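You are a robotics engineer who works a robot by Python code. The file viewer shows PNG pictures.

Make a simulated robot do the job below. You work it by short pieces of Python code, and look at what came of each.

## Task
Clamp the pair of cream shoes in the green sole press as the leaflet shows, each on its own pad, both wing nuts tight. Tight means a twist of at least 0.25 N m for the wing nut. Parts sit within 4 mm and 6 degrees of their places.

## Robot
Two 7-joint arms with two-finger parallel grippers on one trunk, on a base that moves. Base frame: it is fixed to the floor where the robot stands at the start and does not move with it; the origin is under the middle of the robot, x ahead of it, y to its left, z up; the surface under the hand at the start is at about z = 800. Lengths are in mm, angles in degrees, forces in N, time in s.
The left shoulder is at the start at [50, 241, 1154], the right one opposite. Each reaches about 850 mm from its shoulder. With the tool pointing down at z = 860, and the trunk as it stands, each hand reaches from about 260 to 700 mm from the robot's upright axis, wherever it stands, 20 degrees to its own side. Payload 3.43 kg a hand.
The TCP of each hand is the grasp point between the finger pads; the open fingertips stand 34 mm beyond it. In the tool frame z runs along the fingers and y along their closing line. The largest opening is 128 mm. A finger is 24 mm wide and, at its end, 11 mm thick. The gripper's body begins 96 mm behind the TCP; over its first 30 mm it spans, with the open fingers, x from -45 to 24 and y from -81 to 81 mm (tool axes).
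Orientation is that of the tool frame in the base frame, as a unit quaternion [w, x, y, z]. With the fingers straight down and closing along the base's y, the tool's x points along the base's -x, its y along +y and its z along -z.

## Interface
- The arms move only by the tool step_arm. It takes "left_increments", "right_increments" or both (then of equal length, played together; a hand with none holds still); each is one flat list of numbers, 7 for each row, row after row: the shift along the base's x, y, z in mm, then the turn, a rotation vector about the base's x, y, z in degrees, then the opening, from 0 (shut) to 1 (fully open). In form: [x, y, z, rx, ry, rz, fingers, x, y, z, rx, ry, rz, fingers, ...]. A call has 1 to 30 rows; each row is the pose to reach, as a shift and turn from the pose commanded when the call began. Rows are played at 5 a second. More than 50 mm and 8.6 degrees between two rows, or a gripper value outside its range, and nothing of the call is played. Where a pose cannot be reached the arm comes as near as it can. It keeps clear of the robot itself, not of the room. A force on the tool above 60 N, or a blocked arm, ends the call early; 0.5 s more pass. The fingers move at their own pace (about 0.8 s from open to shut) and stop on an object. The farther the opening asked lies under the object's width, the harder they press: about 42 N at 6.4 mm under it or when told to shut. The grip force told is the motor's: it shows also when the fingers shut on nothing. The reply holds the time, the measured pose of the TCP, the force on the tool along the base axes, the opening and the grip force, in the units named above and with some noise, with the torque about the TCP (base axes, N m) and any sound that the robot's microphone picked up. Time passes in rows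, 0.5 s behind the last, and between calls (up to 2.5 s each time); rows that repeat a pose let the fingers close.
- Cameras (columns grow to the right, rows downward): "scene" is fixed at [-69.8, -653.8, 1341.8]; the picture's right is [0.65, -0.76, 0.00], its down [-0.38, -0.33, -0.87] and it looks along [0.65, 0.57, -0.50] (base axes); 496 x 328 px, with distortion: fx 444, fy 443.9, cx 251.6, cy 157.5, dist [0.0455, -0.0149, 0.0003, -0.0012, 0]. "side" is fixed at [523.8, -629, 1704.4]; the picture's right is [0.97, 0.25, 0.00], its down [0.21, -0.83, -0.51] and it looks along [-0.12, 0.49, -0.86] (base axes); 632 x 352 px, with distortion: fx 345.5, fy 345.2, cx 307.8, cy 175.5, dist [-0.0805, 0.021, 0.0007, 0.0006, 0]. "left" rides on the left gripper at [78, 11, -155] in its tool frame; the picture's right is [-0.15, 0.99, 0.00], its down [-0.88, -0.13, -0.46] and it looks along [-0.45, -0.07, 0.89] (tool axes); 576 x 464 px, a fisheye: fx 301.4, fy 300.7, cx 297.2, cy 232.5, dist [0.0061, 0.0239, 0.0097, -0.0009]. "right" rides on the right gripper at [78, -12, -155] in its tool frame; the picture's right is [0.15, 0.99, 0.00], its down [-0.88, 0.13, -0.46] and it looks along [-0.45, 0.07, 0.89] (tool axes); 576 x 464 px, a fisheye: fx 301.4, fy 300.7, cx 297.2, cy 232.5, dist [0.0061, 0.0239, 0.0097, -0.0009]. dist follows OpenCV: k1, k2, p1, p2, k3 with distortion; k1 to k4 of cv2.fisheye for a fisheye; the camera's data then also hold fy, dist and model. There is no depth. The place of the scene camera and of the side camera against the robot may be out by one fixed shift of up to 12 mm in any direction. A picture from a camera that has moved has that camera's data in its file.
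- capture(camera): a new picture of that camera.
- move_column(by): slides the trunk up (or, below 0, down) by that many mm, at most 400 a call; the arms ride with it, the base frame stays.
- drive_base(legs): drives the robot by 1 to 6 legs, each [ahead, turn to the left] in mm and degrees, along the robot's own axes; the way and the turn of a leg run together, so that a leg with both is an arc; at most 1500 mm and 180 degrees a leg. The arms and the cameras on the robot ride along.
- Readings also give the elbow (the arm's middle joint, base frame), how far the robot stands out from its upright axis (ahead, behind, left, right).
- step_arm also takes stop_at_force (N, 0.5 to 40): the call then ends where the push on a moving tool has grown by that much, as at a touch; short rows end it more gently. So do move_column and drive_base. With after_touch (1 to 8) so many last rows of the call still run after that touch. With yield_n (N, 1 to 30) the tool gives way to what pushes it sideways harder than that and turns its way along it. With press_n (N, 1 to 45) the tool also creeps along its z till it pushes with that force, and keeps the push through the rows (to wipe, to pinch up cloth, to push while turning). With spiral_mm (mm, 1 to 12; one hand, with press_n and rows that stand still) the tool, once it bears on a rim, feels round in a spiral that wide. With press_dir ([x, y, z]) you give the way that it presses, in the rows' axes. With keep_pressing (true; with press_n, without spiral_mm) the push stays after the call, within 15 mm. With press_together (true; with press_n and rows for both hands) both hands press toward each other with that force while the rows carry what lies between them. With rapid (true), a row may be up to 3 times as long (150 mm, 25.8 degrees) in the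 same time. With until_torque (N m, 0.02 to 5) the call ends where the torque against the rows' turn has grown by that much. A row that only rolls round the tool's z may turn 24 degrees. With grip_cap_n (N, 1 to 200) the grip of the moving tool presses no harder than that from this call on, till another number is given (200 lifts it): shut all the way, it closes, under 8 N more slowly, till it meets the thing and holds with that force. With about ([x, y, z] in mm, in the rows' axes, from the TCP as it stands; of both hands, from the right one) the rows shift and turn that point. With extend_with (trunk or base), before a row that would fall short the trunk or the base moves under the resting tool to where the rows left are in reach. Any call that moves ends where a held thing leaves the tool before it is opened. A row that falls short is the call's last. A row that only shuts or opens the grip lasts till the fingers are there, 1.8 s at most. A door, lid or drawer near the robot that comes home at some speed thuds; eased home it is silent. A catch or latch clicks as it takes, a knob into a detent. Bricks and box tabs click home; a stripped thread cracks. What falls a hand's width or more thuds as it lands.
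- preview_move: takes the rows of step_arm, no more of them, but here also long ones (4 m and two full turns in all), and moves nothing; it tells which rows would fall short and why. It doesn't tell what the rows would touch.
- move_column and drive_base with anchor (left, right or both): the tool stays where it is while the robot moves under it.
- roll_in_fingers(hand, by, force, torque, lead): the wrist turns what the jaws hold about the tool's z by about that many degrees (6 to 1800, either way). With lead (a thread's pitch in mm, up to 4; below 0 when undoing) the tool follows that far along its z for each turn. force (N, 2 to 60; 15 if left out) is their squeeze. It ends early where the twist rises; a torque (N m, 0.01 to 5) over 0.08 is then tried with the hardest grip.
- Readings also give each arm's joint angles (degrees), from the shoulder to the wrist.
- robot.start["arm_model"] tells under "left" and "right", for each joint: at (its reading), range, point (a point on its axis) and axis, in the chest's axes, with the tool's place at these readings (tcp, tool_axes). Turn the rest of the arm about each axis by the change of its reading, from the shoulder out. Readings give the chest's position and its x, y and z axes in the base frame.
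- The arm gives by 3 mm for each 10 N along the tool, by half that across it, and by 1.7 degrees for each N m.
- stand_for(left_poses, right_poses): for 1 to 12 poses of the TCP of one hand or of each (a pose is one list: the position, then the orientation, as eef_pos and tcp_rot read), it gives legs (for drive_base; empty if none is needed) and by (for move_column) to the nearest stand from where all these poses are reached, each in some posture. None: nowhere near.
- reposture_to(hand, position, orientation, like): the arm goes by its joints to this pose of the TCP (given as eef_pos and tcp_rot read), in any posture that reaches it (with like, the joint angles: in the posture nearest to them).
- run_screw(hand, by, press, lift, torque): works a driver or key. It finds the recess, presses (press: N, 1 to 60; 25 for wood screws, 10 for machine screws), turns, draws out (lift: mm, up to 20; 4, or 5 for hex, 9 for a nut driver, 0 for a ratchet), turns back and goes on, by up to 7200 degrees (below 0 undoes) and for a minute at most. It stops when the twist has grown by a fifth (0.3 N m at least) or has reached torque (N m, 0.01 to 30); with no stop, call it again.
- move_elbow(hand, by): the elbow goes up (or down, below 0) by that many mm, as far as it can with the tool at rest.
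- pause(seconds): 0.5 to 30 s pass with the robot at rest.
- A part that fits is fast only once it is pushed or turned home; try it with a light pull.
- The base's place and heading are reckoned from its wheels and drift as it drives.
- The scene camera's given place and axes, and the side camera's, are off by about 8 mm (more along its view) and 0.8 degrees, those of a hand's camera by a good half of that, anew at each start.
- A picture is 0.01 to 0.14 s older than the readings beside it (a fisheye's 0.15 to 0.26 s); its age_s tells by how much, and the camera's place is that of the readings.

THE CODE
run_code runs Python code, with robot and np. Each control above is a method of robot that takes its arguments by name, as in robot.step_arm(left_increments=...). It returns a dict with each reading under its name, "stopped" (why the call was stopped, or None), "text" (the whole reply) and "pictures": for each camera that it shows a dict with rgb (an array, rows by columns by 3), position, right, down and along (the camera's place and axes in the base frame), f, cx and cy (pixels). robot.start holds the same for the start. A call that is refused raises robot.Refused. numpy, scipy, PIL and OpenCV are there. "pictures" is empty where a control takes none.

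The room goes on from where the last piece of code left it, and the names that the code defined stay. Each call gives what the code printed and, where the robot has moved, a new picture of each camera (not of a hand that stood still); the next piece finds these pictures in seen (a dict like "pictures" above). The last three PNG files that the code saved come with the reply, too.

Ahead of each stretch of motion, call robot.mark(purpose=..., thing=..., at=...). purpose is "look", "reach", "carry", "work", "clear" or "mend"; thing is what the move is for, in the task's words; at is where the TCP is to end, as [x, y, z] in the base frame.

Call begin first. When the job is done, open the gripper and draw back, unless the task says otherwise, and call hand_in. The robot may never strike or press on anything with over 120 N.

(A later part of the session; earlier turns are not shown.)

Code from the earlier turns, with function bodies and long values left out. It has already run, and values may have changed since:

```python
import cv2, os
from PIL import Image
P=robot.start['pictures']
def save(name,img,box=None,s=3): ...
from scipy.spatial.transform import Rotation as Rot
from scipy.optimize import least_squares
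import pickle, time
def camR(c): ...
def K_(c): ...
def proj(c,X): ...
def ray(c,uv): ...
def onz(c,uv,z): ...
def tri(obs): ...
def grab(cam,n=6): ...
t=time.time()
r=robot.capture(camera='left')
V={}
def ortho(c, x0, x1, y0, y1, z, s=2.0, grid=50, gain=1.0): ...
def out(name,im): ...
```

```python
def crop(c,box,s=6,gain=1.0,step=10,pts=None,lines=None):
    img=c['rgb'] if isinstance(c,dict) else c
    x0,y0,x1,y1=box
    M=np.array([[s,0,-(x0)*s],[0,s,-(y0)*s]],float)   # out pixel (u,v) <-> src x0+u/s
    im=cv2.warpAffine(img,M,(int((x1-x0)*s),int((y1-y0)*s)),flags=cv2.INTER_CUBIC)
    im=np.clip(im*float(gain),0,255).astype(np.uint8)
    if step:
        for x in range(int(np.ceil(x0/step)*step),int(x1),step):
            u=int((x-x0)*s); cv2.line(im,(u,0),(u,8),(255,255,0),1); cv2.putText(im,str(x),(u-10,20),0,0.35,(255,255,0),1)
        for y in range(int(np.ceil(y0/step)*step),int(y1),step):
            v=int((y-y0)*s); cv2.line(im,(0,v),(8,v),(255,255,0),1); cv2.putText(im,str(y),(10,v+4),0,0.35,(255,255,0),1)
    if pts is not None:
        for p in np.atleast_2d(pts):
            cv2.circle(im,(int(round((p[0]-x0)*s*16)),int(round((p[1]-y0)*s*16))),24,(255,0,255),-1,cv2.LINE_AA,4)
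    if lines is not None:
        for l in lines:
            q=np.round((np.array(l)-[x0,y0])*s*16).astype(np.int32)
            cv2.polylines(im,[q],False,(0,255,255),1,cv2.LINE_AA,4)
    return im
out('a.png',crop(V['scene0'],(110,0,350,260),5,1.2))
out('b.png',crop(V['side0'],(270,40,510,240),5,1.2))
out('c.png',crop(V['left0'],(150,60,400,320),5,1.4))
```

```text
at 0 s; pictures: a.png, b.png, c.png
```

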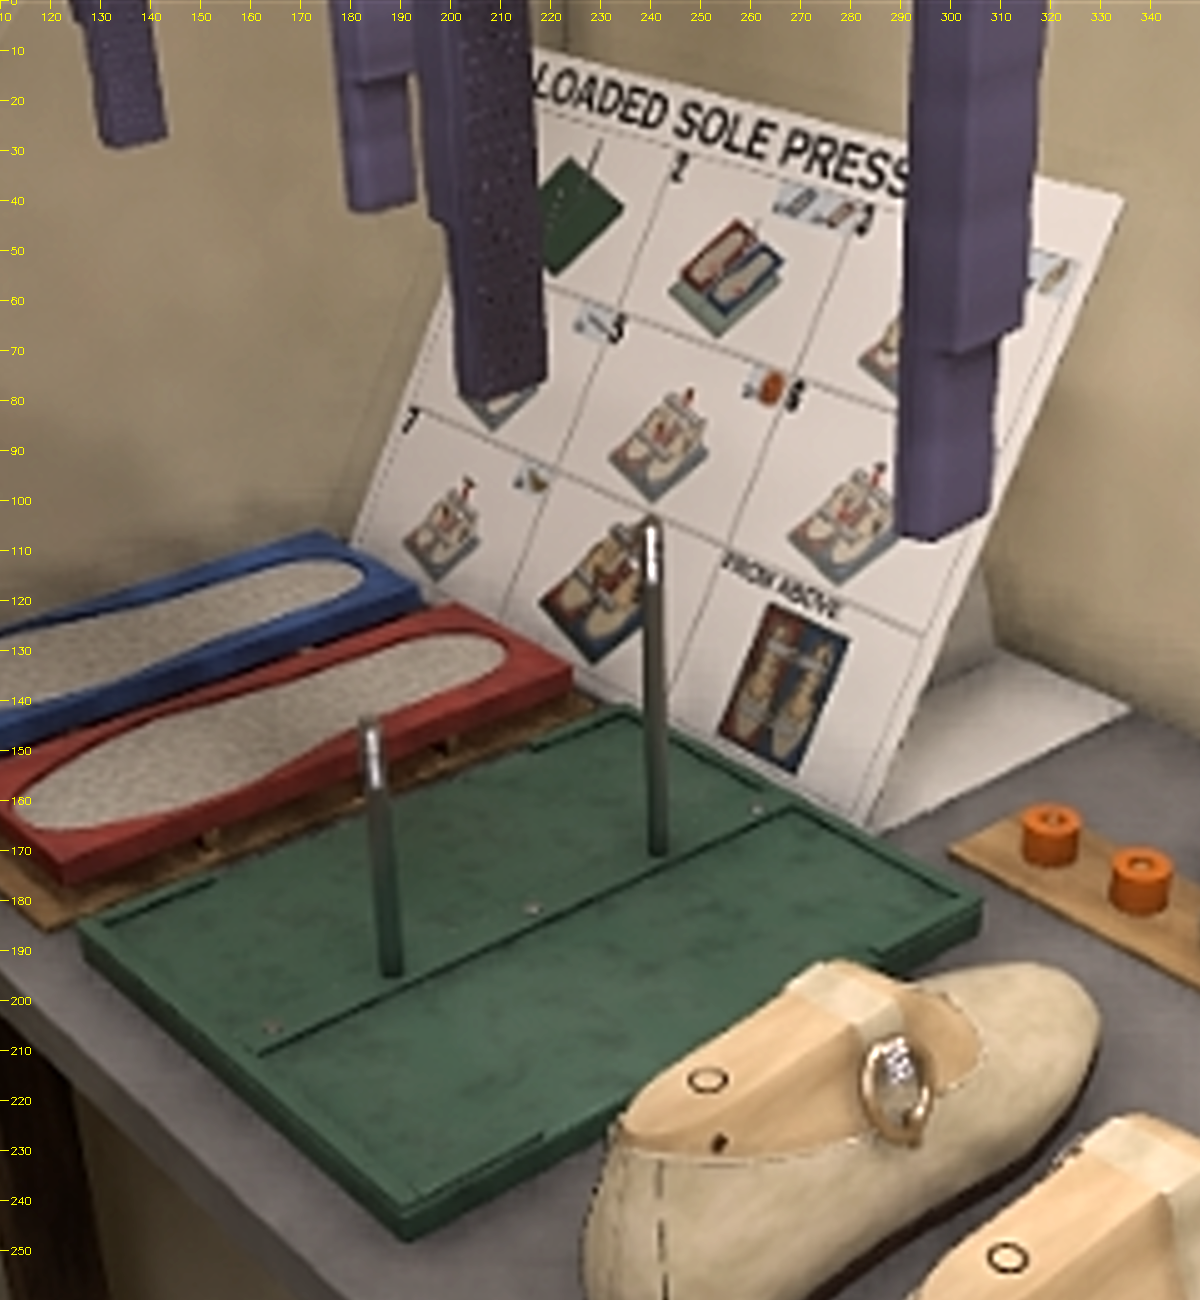

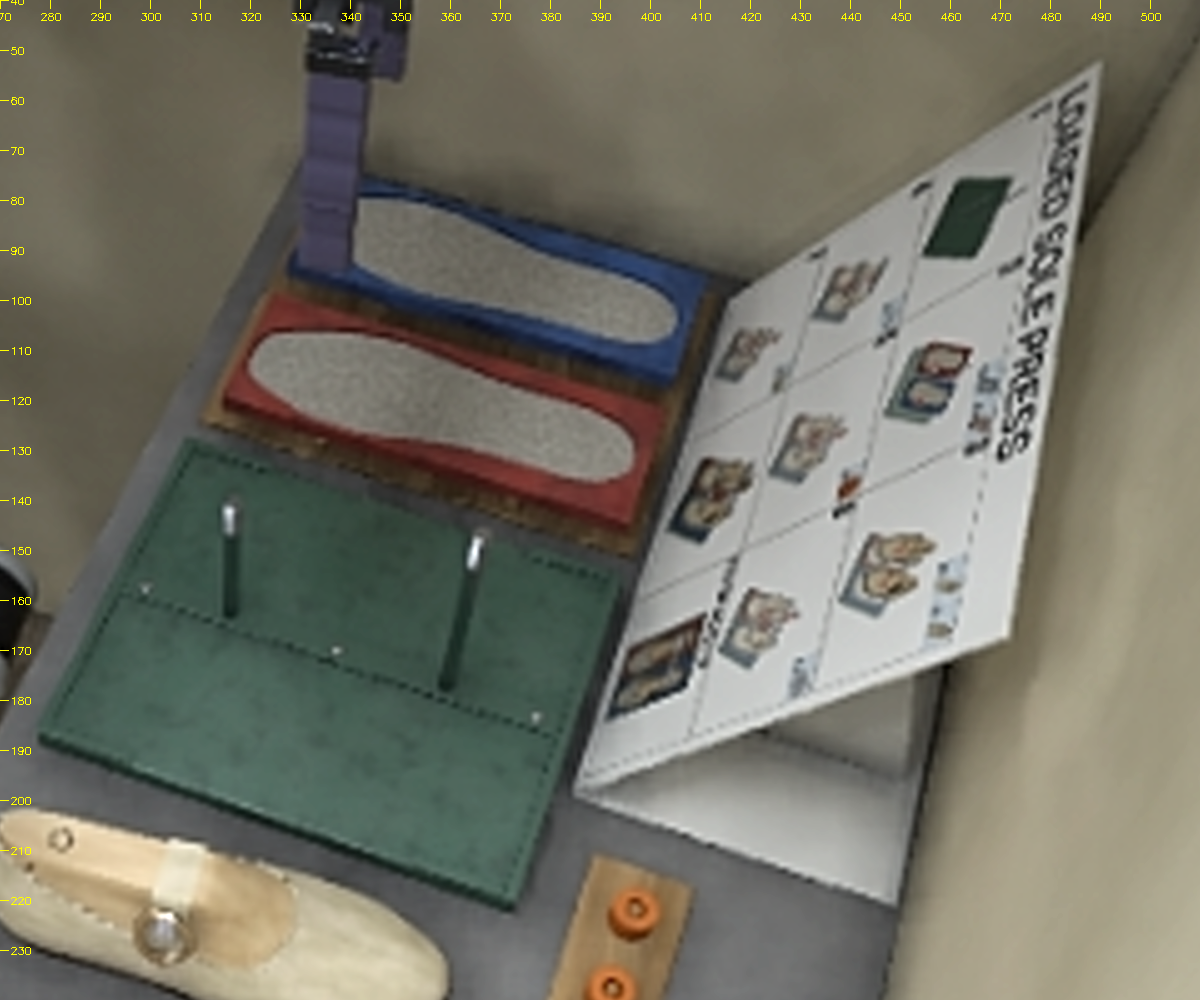

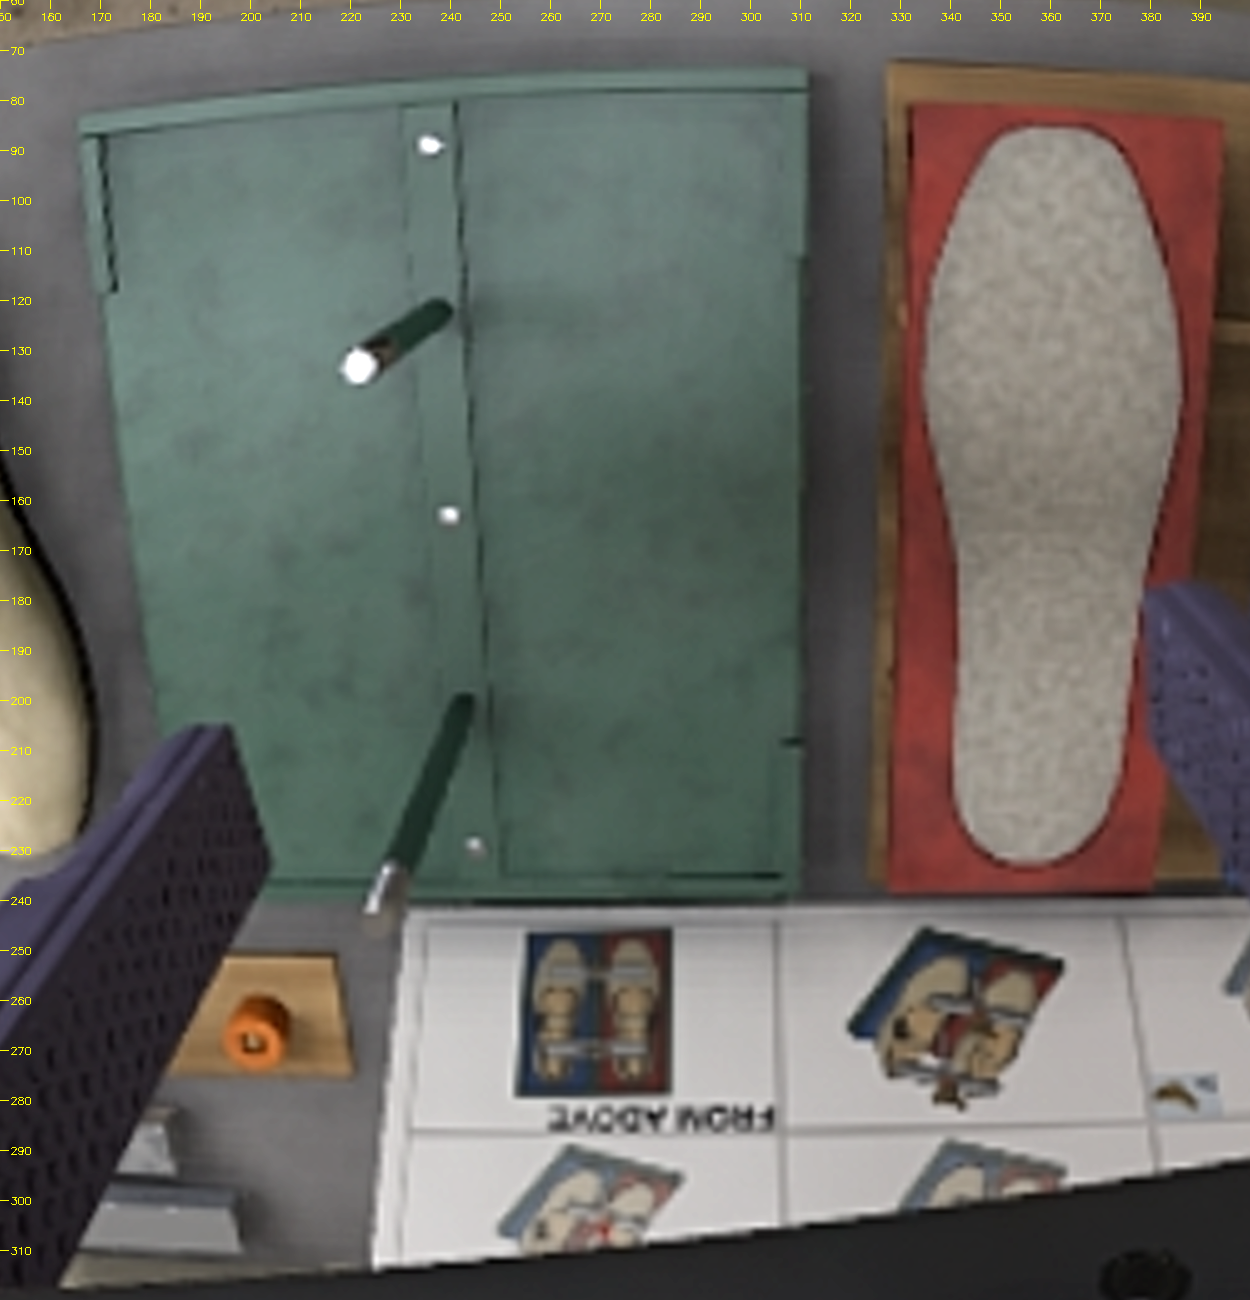

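```python
out('a.png',crop(V['right0'],(320,130,576,345),5,1.0))
out('b.png',crop(V['right0'],(170,70,400,345),5,0.9))
out('c.png',crop(V['left0'],(30,70,240,320),5,1.4))
```

```text
at 0 s; pictures: a.png, b.png, c.png
```

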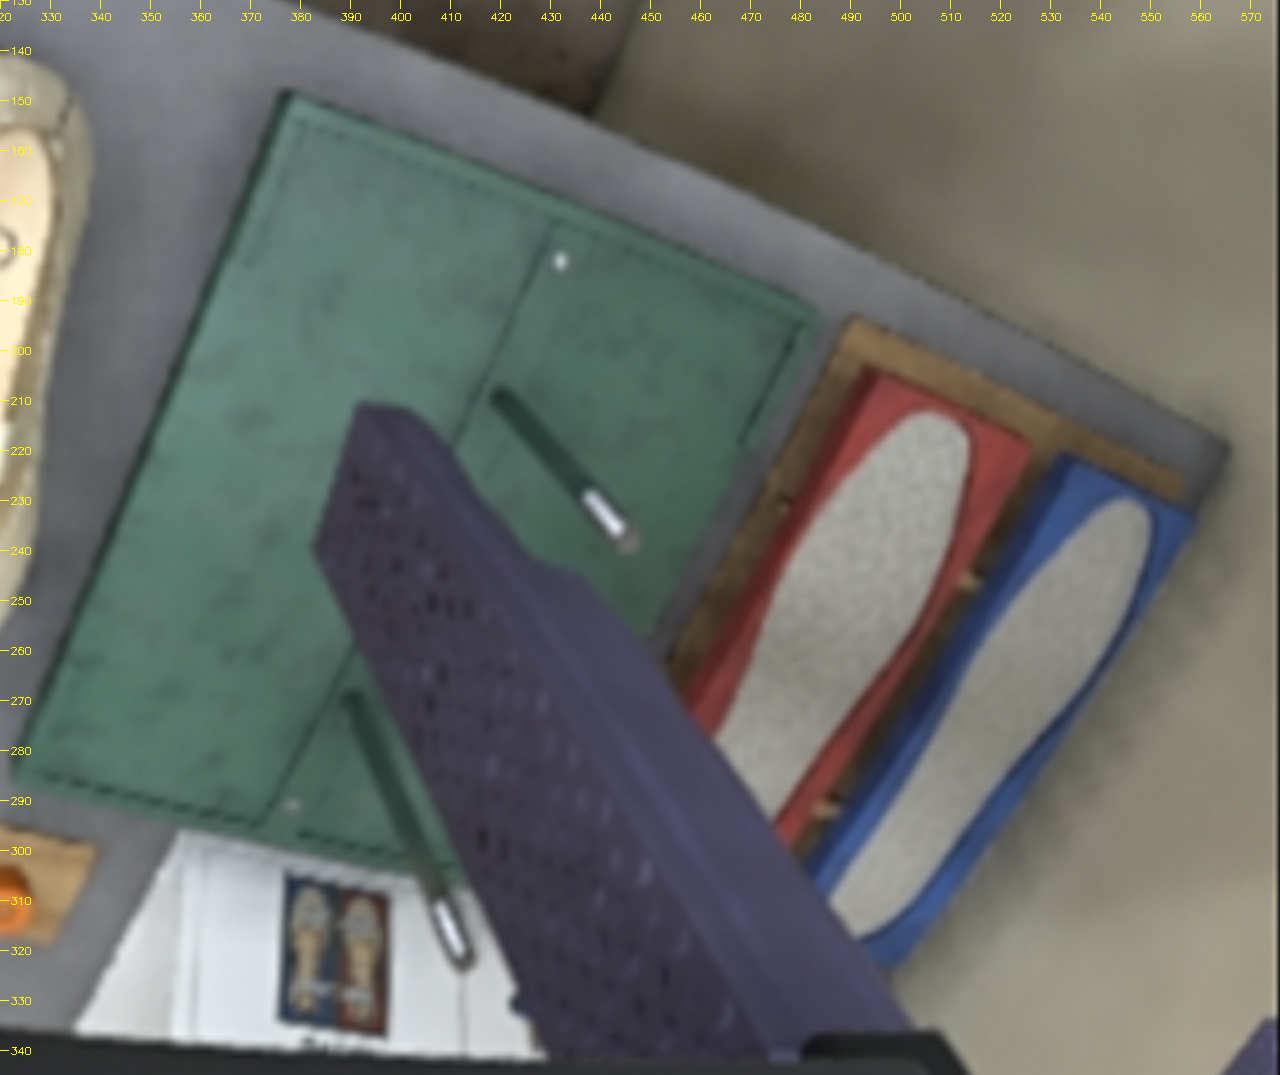

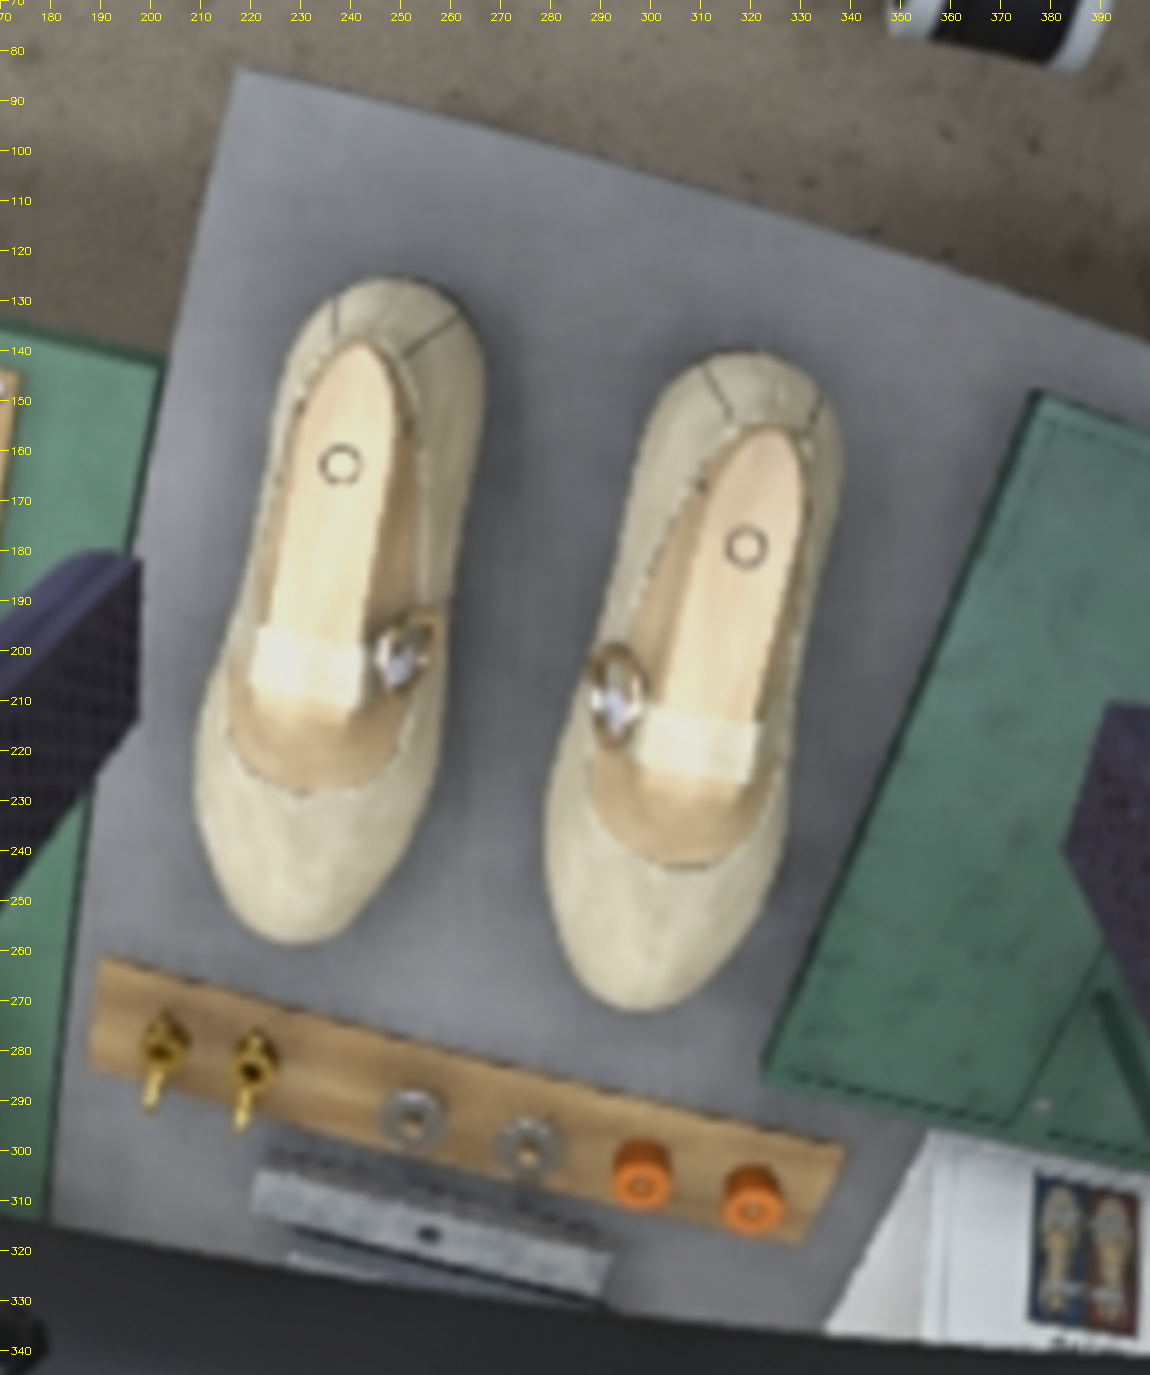

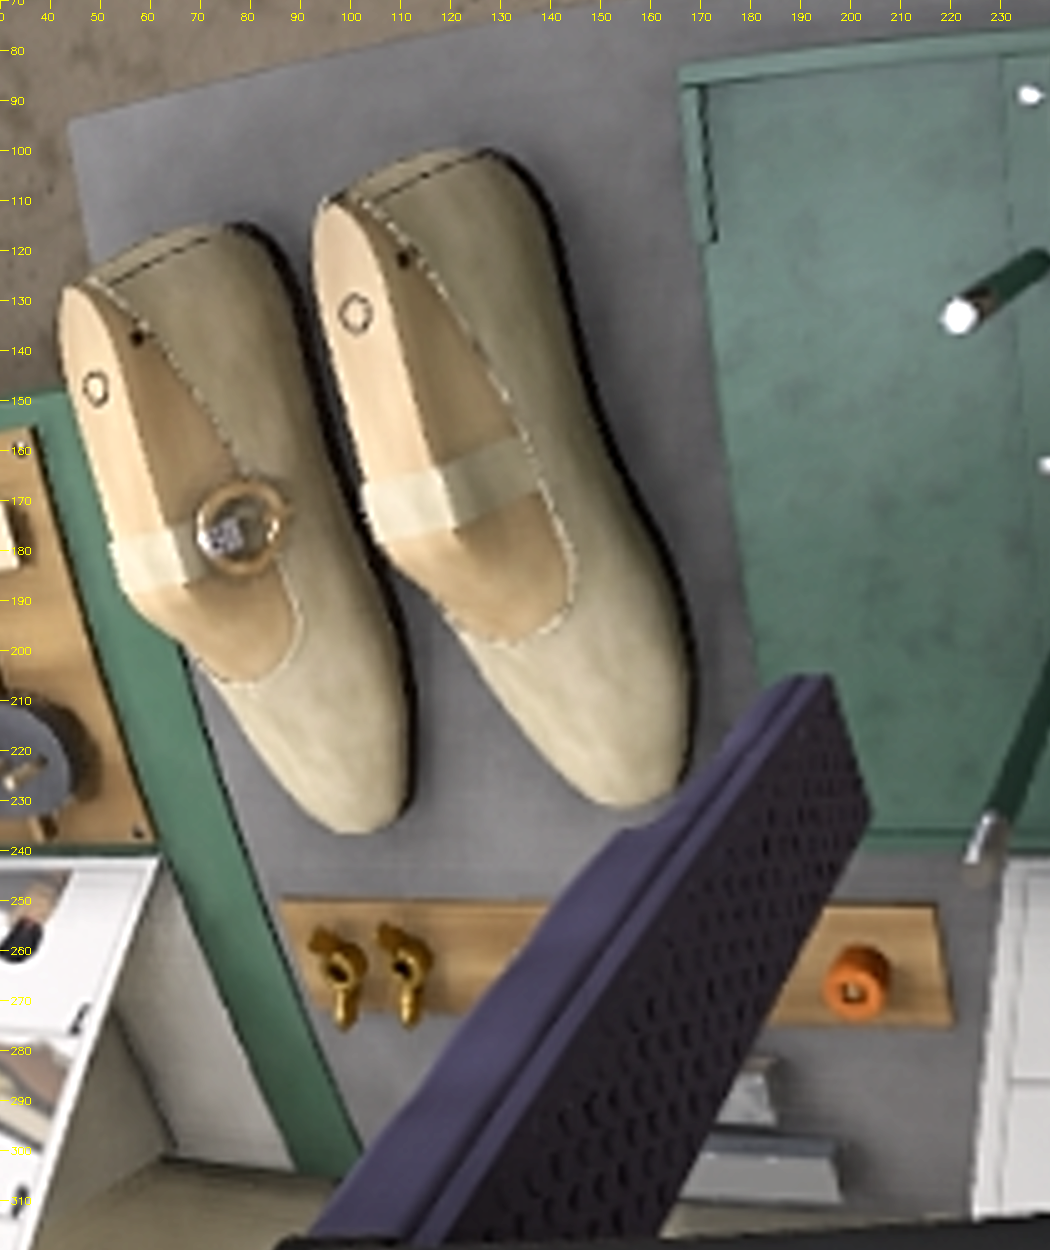

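```python
out('a.png',crop(V['scene0'],(220,140,470,328),6,1.2))
out('b.png',crop(V['side0'],(215,190,455,352),6,1.1))
out('c.png',crop(V['scene0'],(60,95,240,200),8,1.3))
```

```text
at 0 s; pictures: a.png, b.png, c.png
```

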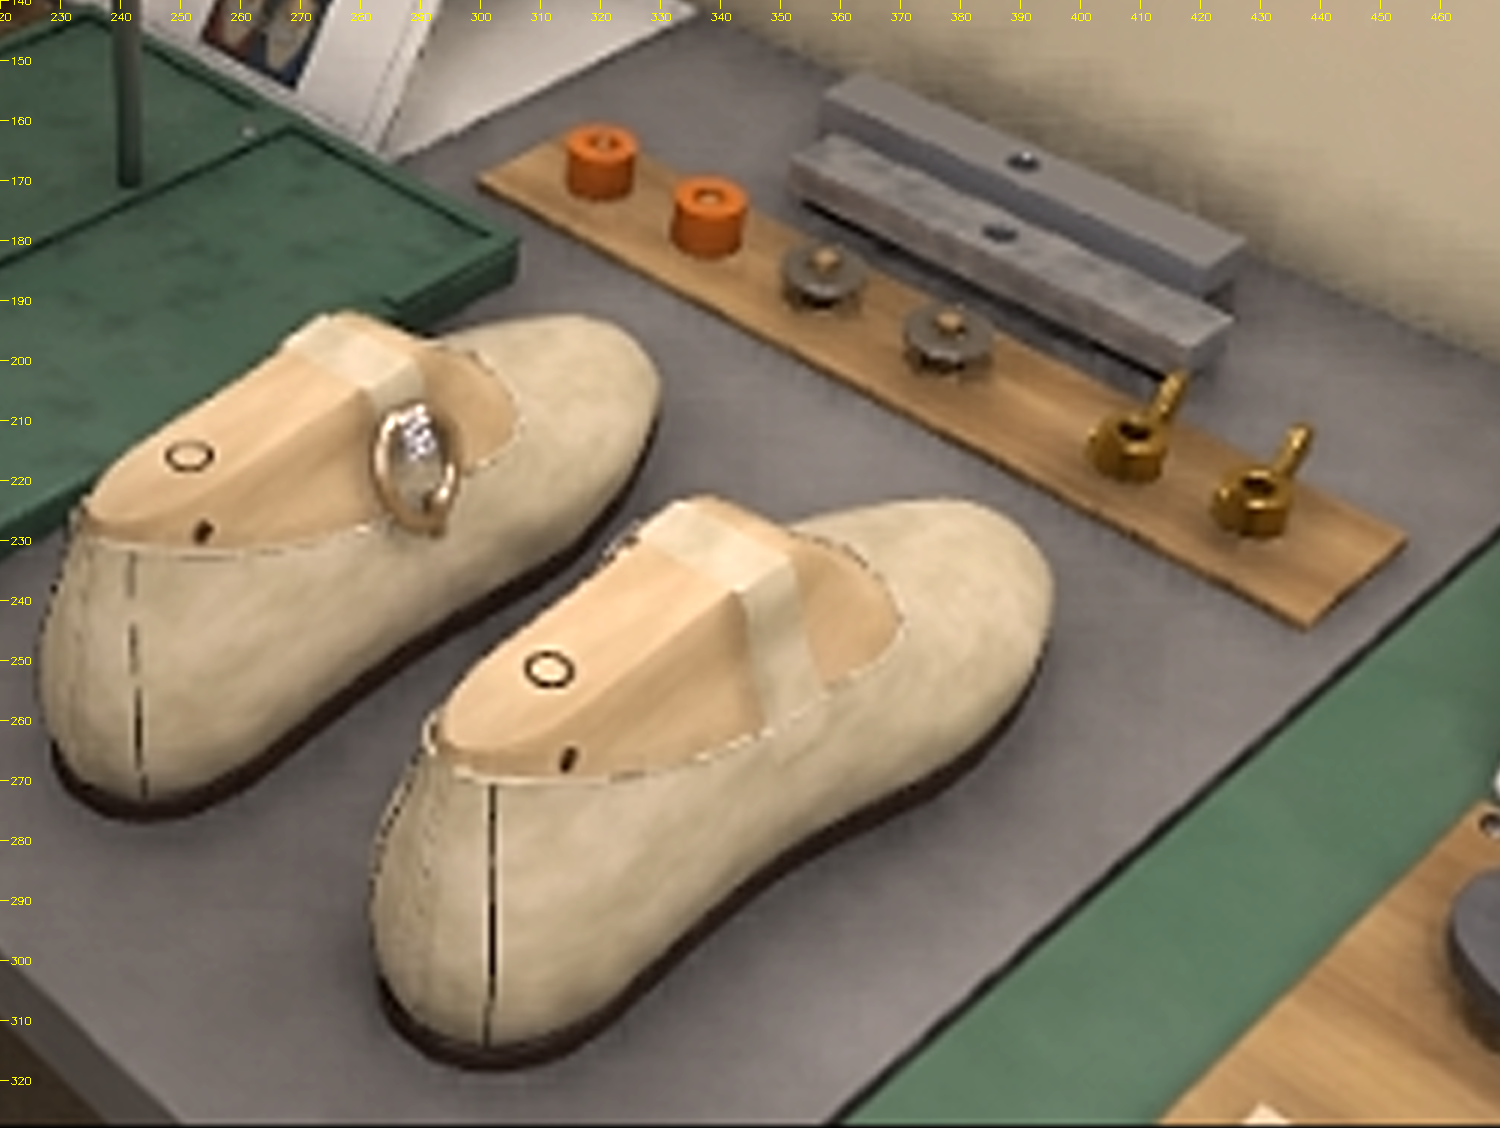

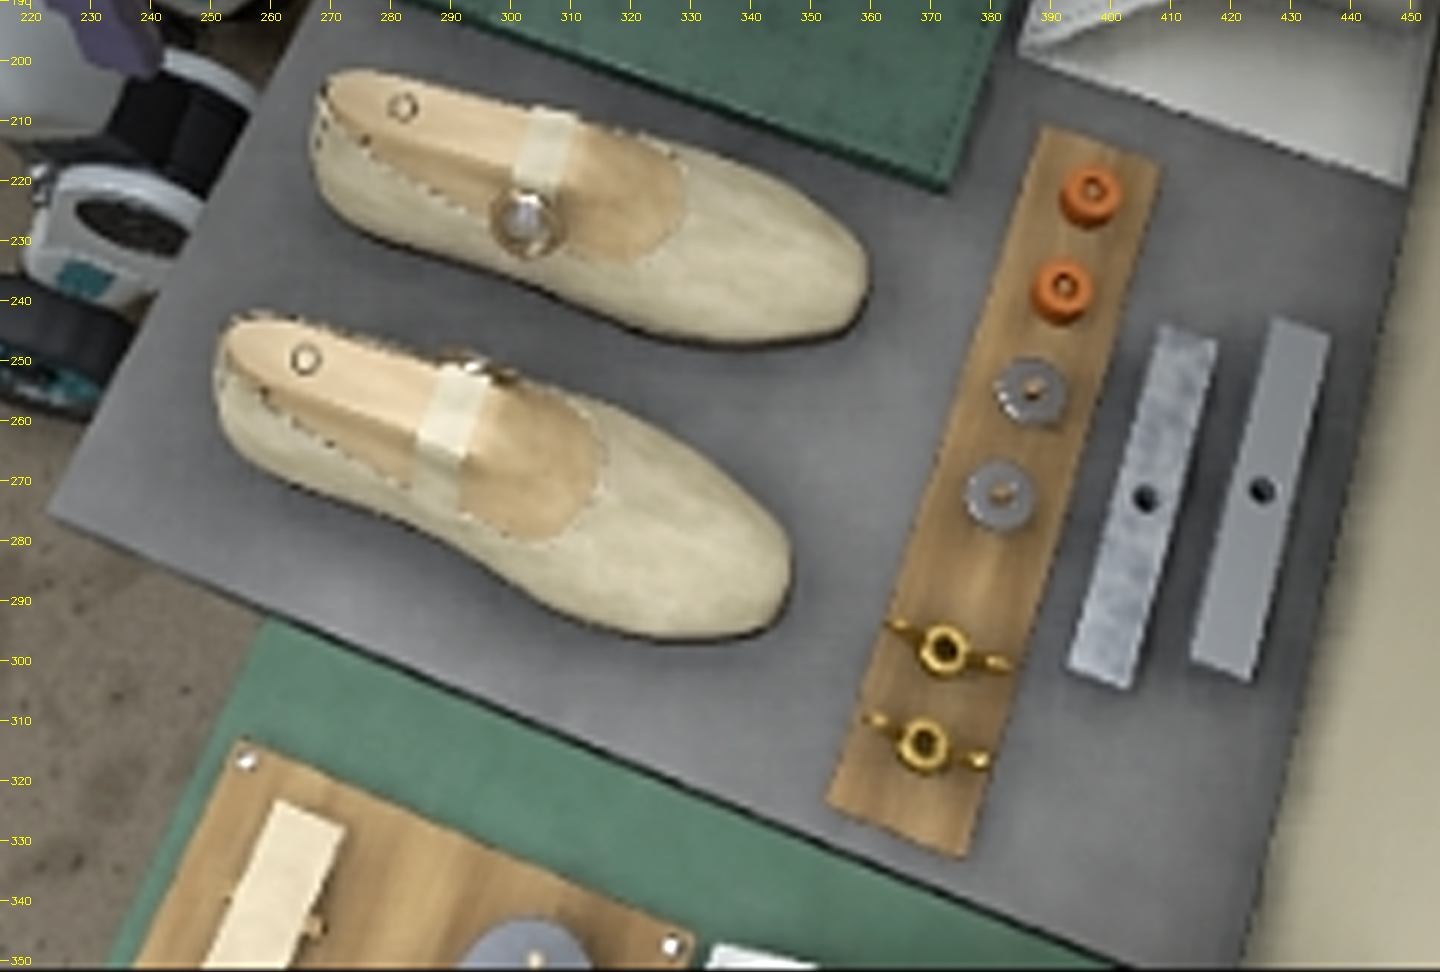

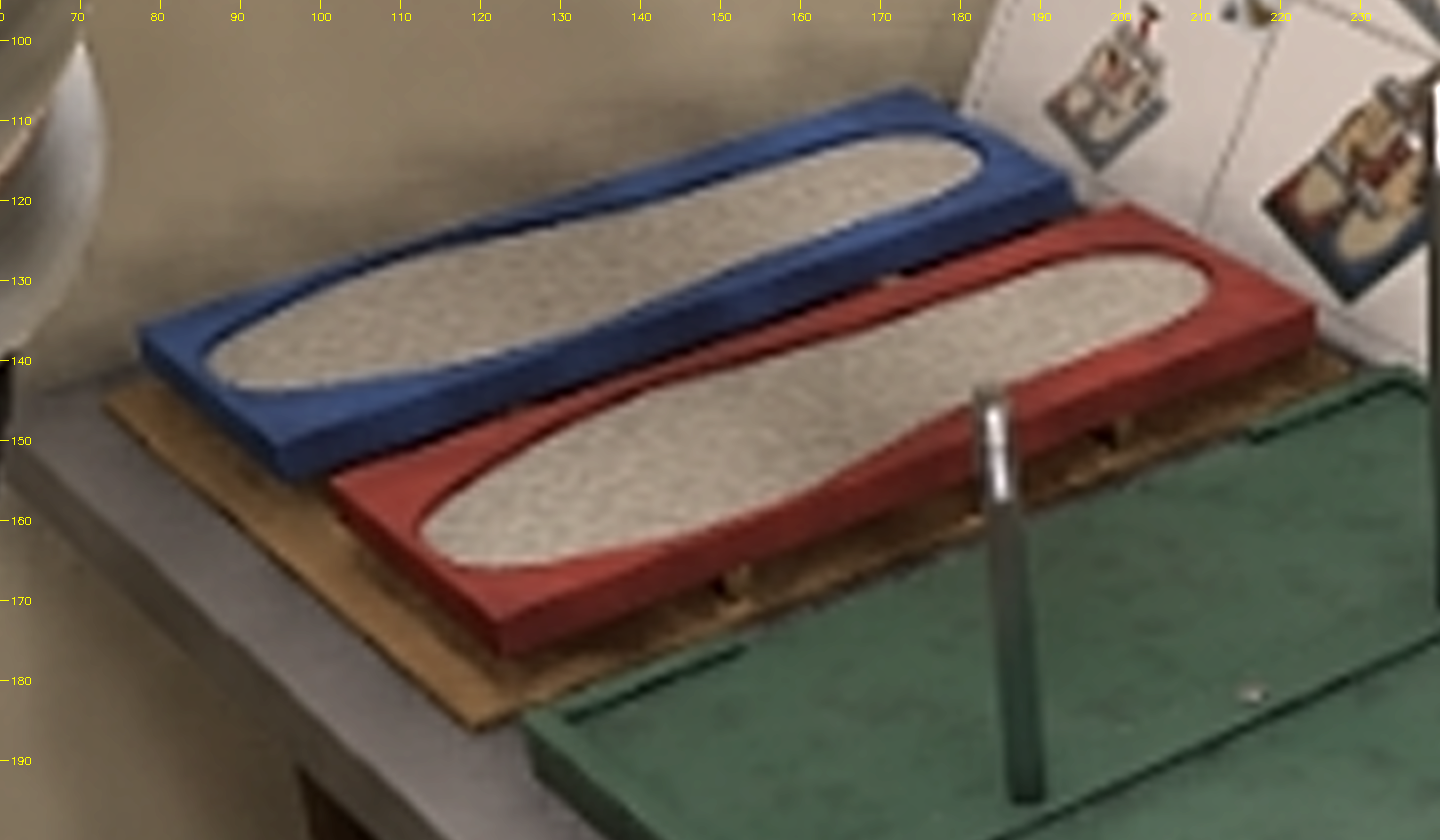

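```python
OBS={}
def add(view,org,s,d):
    for k,(u,v) in d.items(): OBS.setdefault(k,{})[view]=(org[0]+u/s,org[1]+v/s)
add('scene0',(110,0),5,dict(scN=(272,1028),scM=(533,908),scF=(757,810),tipN=(372,719),tipF=(651,518),baseN=(392,972),baseF=(658,852),lfTR=(1124,198),lfBR=(868,833),
    pNL=(80,920),pNR=(405,1213),pFR=(983,900),pFL=(622,701)))
add('scene0',(220,140),6,dict(ring1=(189,456),ring2=(548,669),or1=(602,141),or2=(709,195),wa1=(825,256),wa2=(951,319),nu1=(1136,430),nu2=(1261,487),bh1=(1000,233),bh2=(1024,161),
    stNL=(478,177),stNR=(1305,626),stFR=(1407,537)))
add('scene0',(60,95),8,dict(rNL=(329,483),rNR=(500,623),rFR=(1316,305),rFL=(1130,202),bNL=(138,330),bNR=(281,446),bFR=(1072,178),bFL=(905,86)))
add('side0',(270,40),5,dict(scN=(145,590),scM=(336,651),scF=(536,717),tipN=(233,501),baseN=(230,614),tipF=(482,533),baseF=(447,686),lfTR=(1010,637),lfTL=(1102,62),lfBR=(574,793),lfBL=(730,300),
    pNL=(186,437),pNR=(40,733),pFR=(517,902),pFL=(622,570),rNL=(275,291),rNR=(224,395),rFR=(633,514),rFL=(667,402),bFR=(673,372),bFL=(708,272)))
add('side0',(215,190),6,dict(ring1=(403,107),ring2=(305,360),or1=(1093,190),or2=(1064,286),wa1=(1033,388),wa2=(1001,492),nu1=(946,650),nu2=(926,745),bh1=(1146,498),bh2=(1262,491),
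    stNL=(1044,125),stFL=(1164,164),stNR=(826,800),stFR=(966,858),tNR=(48,512)))
add('left0',(150,60),5,dict(scN=(430,145),scM=(449,515),scF=(475,845),tipN=(359,367),baseN=(440,310),tipF=(376,925),baseF=(463,703),lfBR=(408,903),or1=(254,1040),pNL=(808,70),pNR=(79,119),pFL=(801,895),
    rNR=(913,103),rNL=(1223,121),rFR=(888,893),rFL=(1153,891),stNL=(336,956),stFL=(355,1074)))
add('left0',(30,70),5,dict(ring1=(356,314),ring2=(96,388),nu1=(404,968),nu2=(339,973),stNR=(280,900),tNR=(68,122)))
add('right0',(320,130),5,dict(scN=(561,261),scF=(293,805),tipN=(629,543),baseN=(499,396),tipF=(466,965),baseF=(352,698),pNL=(821,313),pNR=(292,90),rNR=(878,372),rNL=(1033,442),bNR=(1075,457),bNL=(1199,516)))
add('right0',(170,70),5,dict(ring1=(746,548),ring2=(341,465),or1=(752,1211),or2=(642,1186),wa1=(528,1155),wa2=(413,1124),nu1=(252,1071),nu2=(161,1051),bh1=(429,1234),stNL=(846,1149),stFL=(800,1246),stNR=(102,956),stFR=(88,1064),tNR=(237,68)))
def camname(v):
    for n in ['scene','side','left','right']:
        if v.startswith(n): return n
def corr(c,m,pv=None):
    c=dict(c); R=camR(c)
    if pv is not None: m=m+pv
    c['position']=np.array(c['position'])+R.T@m[:3]
    R2=Rot.from_rotvec(np.radians(m[3:])).as_matrix().T@R
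    c['right'],c['down'],c['along']=R2
    return c
MOUNT={n:np.zeros(6) for n in ['scene','side','left','right']}
PV={}
PT={}
def C(v): return corr(V[v],MOUNT[camname(v)],PV.get(v))
def bundle(extra=None,sig=0.4,verbose=True,pvs=(0.25,0.04)):
    names=[k for k in OBS if len(OBS[k])>=2]
    views=sorted({v for k in names for v in OBS[k]})
    hv=[v for v in views if camname(v) in('left','right')]
    cn=list(MOUNT)
    X0=np.array([PT[k] if k in PT else tri([(C(v),uv) for v,uv in OBS[k].items()])[0] for k in names])
    idx={v:[i for i,k in enumerate(names) if v in OBS[k]] for v in views}
    uvs={v:np.array([OBS[names[i]][v] for i in idx[v]]) for v in views}
    def unpack(p):
        M={n:p[6*i:6*i+6] for i,n in enumerate(cn)}
        Q={v:p[24+6*i:30+6*i] for i,v in enumerate(hv)}
        X=p[24+6*len(hv):].reshape(-1,3); return M,Q,X
    def f(p):
        M,Q,X=unpack(p); r=[]
        for v in views:
            e=((proj(corr(V[v],M[camname(v)],Q.get(v)),X[idx[v]])-uvs[v])/sig).ravel()
            r.append(np.sign(e)*np.sqrt(2*2.25*(np.sqrt(1+e*e/2.25)-1)))
        for n in cn:
            s=np.array([8,8,10,.6,.6,.6]) if n in('scene','side') else np.array([2.5,2.5,3.5,.35,.35,.35])
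            r.append(M[n]/s)
        for v in hv: r.append(Q[v]/np.array([pvs[0]]*3+[pvs[1]]*3))
        if extra is not None: r.append(np.array(extra(dict(zip(names,X)),M),float).ravel())
        return np.concatenate(r)
    p0=np.concatenate([MOUNT[n] for n in cn]+[PV.get(v,np.zeros(6)) for v in hv]+[X0.ravel()])
    s=least_squares(f,p0,method='trf',x_scale='jac')
    M,Q,X=unpack(s.x); MOUNT.update(M); PV.update(Q); PT.update(dict(zip(names,X)))
    cov=np.linalg.pinv(s.jac.T@s.jac); sd=np.sqrt(np.diag(cov)); Ms,Qs,Xs=unpack(sd)
    print('cost',s.cost,'n',len(s.fun)-len(p0))
    for n in cn: print(n,np.round(M[n],2),np.round(Ms[n],2))
    for i,k in enumerate(names):
        e={v:np.round(proj(C(v),X[i])[0]-uv,1).tolist() for v,uv in OBS[k].items()}
        bad={v:x for v,x in e.items() if np.hypot(*x)>0.9}
        if verbose or bad: print(k,np.round(X[i],1),np.round(Xs[i],1),bad)
np.set_printoptions(suppress=True,linewidth=160)
bundle()
```

```text
cost 51.43799256738181 n 128
scene [-3.95  6.6  14.33 -0.2  -0.18  0.48] [2.95 3.68 4.57 0.23 0.21 0.22]
side [ 1.46 -4.13 -3.7  -0.06 -0.42  0.59] [3.94 3.8  5.12 0.23 0.25 0.22]
left [ 0.38  1.45 -5.68 -0.41  0.24  0.31] [2.32 1.96 2.49 0.23 0.22 0.2 ]
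right [-1.19 -1.53  4.27  0.45 -0.45 -0.57] [2.   1.94 2.4  0.23 0.21 0.2 ]
scN [347.5 -61.5 818.2] [2.7 2.7 4.6] {}
scM [470.8 -79.5 819.1] [3.  2.7 4.7] {}
scF [594.9 -97.5 818.1] [3.6 2.8 4.8] {}
tipN [403.1 -68.5 933.7] [2.5 2.4 3.8] {}
tipF [539.7 -88.  975. ] [3.  2.4 3.6] {}
baseN [402.2 -68.7 818.3] [2.8 2.7 4.6] {}
baseF [538.9 -88.9 818.8] [3.3 2.8 4.7] {}
lfTR [ 776.7 -152.2 1062.7] [4.5 2.9 3.7] {}
lfBR [ 624.8 -134.7  804.2] [3.8 2.9 4.9] {'scene0': [-1.2, 0.6], 'left0': [-0.2, 1.3]}
pNL [344.2  59.3 817.7] [2.8 3.1 4.8] {}
pNR [ 309.9 -176.4  816. ] [2.7 2.5 4.6] {}
pFR [ 601.4 -216.2  815.6] [3.7 3.  4.9] {}
pFL [632.6  18.7 818.7] [3.9 3.2 5. ] {}
ring1 [ 359.1 -273.   892.7] [2.5 2.5 4. ] {}
ring2 [ 351.5 -392.1  893.3] [2.6 2.9 4.1] {}
or1 [ 665.5 -208.1  823.1] [3.9 2.9 4.8] {}
or2 [ 658.2 -257.8  823.8] [4.  3.  4.9] {}
wa1 [ 650.9 -307.6  822.5] [4.  3.  4.9] {}
wa2 [ 643.7 -357.2  822.3] [3.9 3.2 4.9] {}
nu1 [ 631.3 -426.9  818.4] [3.8 3.4 4.8] {}
nu2 [ 629.4 -466.7  818. ] [3.9 3.6 4.9] {}
bh1 [ 705.1 -345.4  821.3] [4.3 3.2 5. ] {}
bh2 [ 753.9 -330.7  821.7] [4.6 3.3 5.1] {}
stNL [ 642.2 -170.1  803.1] [3.9 2.9 4.9] {}
stNR [ 595.  -495.9  803.7] [3.8 3.7 4.9] {}
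stFR [ 653.8 -504.3  803.9] [4.1 3.9 5. ] {}
rNL [372.6 189.  826.5] [3.  3.8 4.9] {}
rNR [359.2  90.  826.3] [2.8 3.2 4.7] {}
rFR [631.9  51.1 828.4] [3.9 3.3 5. ] {'side0': [-0.5, 1.2]}
rFL [645.9 149.9 828.5] [4.1 3.9 5.2] {}
bNL [387.4 315.5 827.8] [3.6 6.4 5.8] {}
bNR [373.7 214.9 829. ] [3.3 5.2 5.4] {}
bFR [646.9 179.7 826.7] [4.3 4.5 5.4] {}
bFL [661.7 279.9 826.1] [4.5 5.2 5.6] {}
stFL [ 700.2 -178.2  803.7] [4.2 3.  5.1] {}
tNR [ 241.8 -458.7  799.6] [2.9 3.4 5.1] {}
at 0 s; pictures: none, as the robot has not moved
```

```python
for k in ['scene','side','left']:
    V[k+'0h']=grab(k,16)
ang=np.arctan2(*(PT['scF']-PT['scN'])[[1,0]]); print(np.degrees(ang))
U=np.array([np.cos(ang),np.sin(ang),0]); W=np.array([-np.sin(ang),np.cos(ang),0]); Z=np.array([0,0,1.])
up=PT['lfTR']-PT['lfBR']; print(np.linalg.norm(up),up@U,up@W); up=up-W*(up@W); up/=np.linalg.norm(up)
def plane_view(c,O,ex,ey,w,h,s,gain=1.0):
    a,b=np.meshgrid(np.arange(0,w,1/s),np.arange(0,h,1/s))
    X=O+a.reshape(-1,1)*ex+b.reshape(-1,1)*ey
    uv=proj(c,X).astype(np.float32)
    im=cv2.remap(c['rgb'],uv[:,0].reshape(a.shape),uv[:,1].reshape(a.shape),cv2.INTER_LANCZOS4)
    return np.clip(im*float(gain),0,255).astype(np.uint8)
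LO=PT['lfBR']+up*305+W*430
out('a.png',plane_view(C('scene0h'),LO,-W,-up,440,310,3,1.3))
out('b.png',plane_view(C('side0h'),LO,-W,-up,440,310,3,1.3))
out('c.png',plane_view(C('left0h'),LO-up*160,-W,-up,440,150,3.4,1.6))
```

```text
-8.282591429536637
300.39155241244345 152.82405160840997 4.494506841439428
at 0 s; pictures: a.png, b.png, c.png
```

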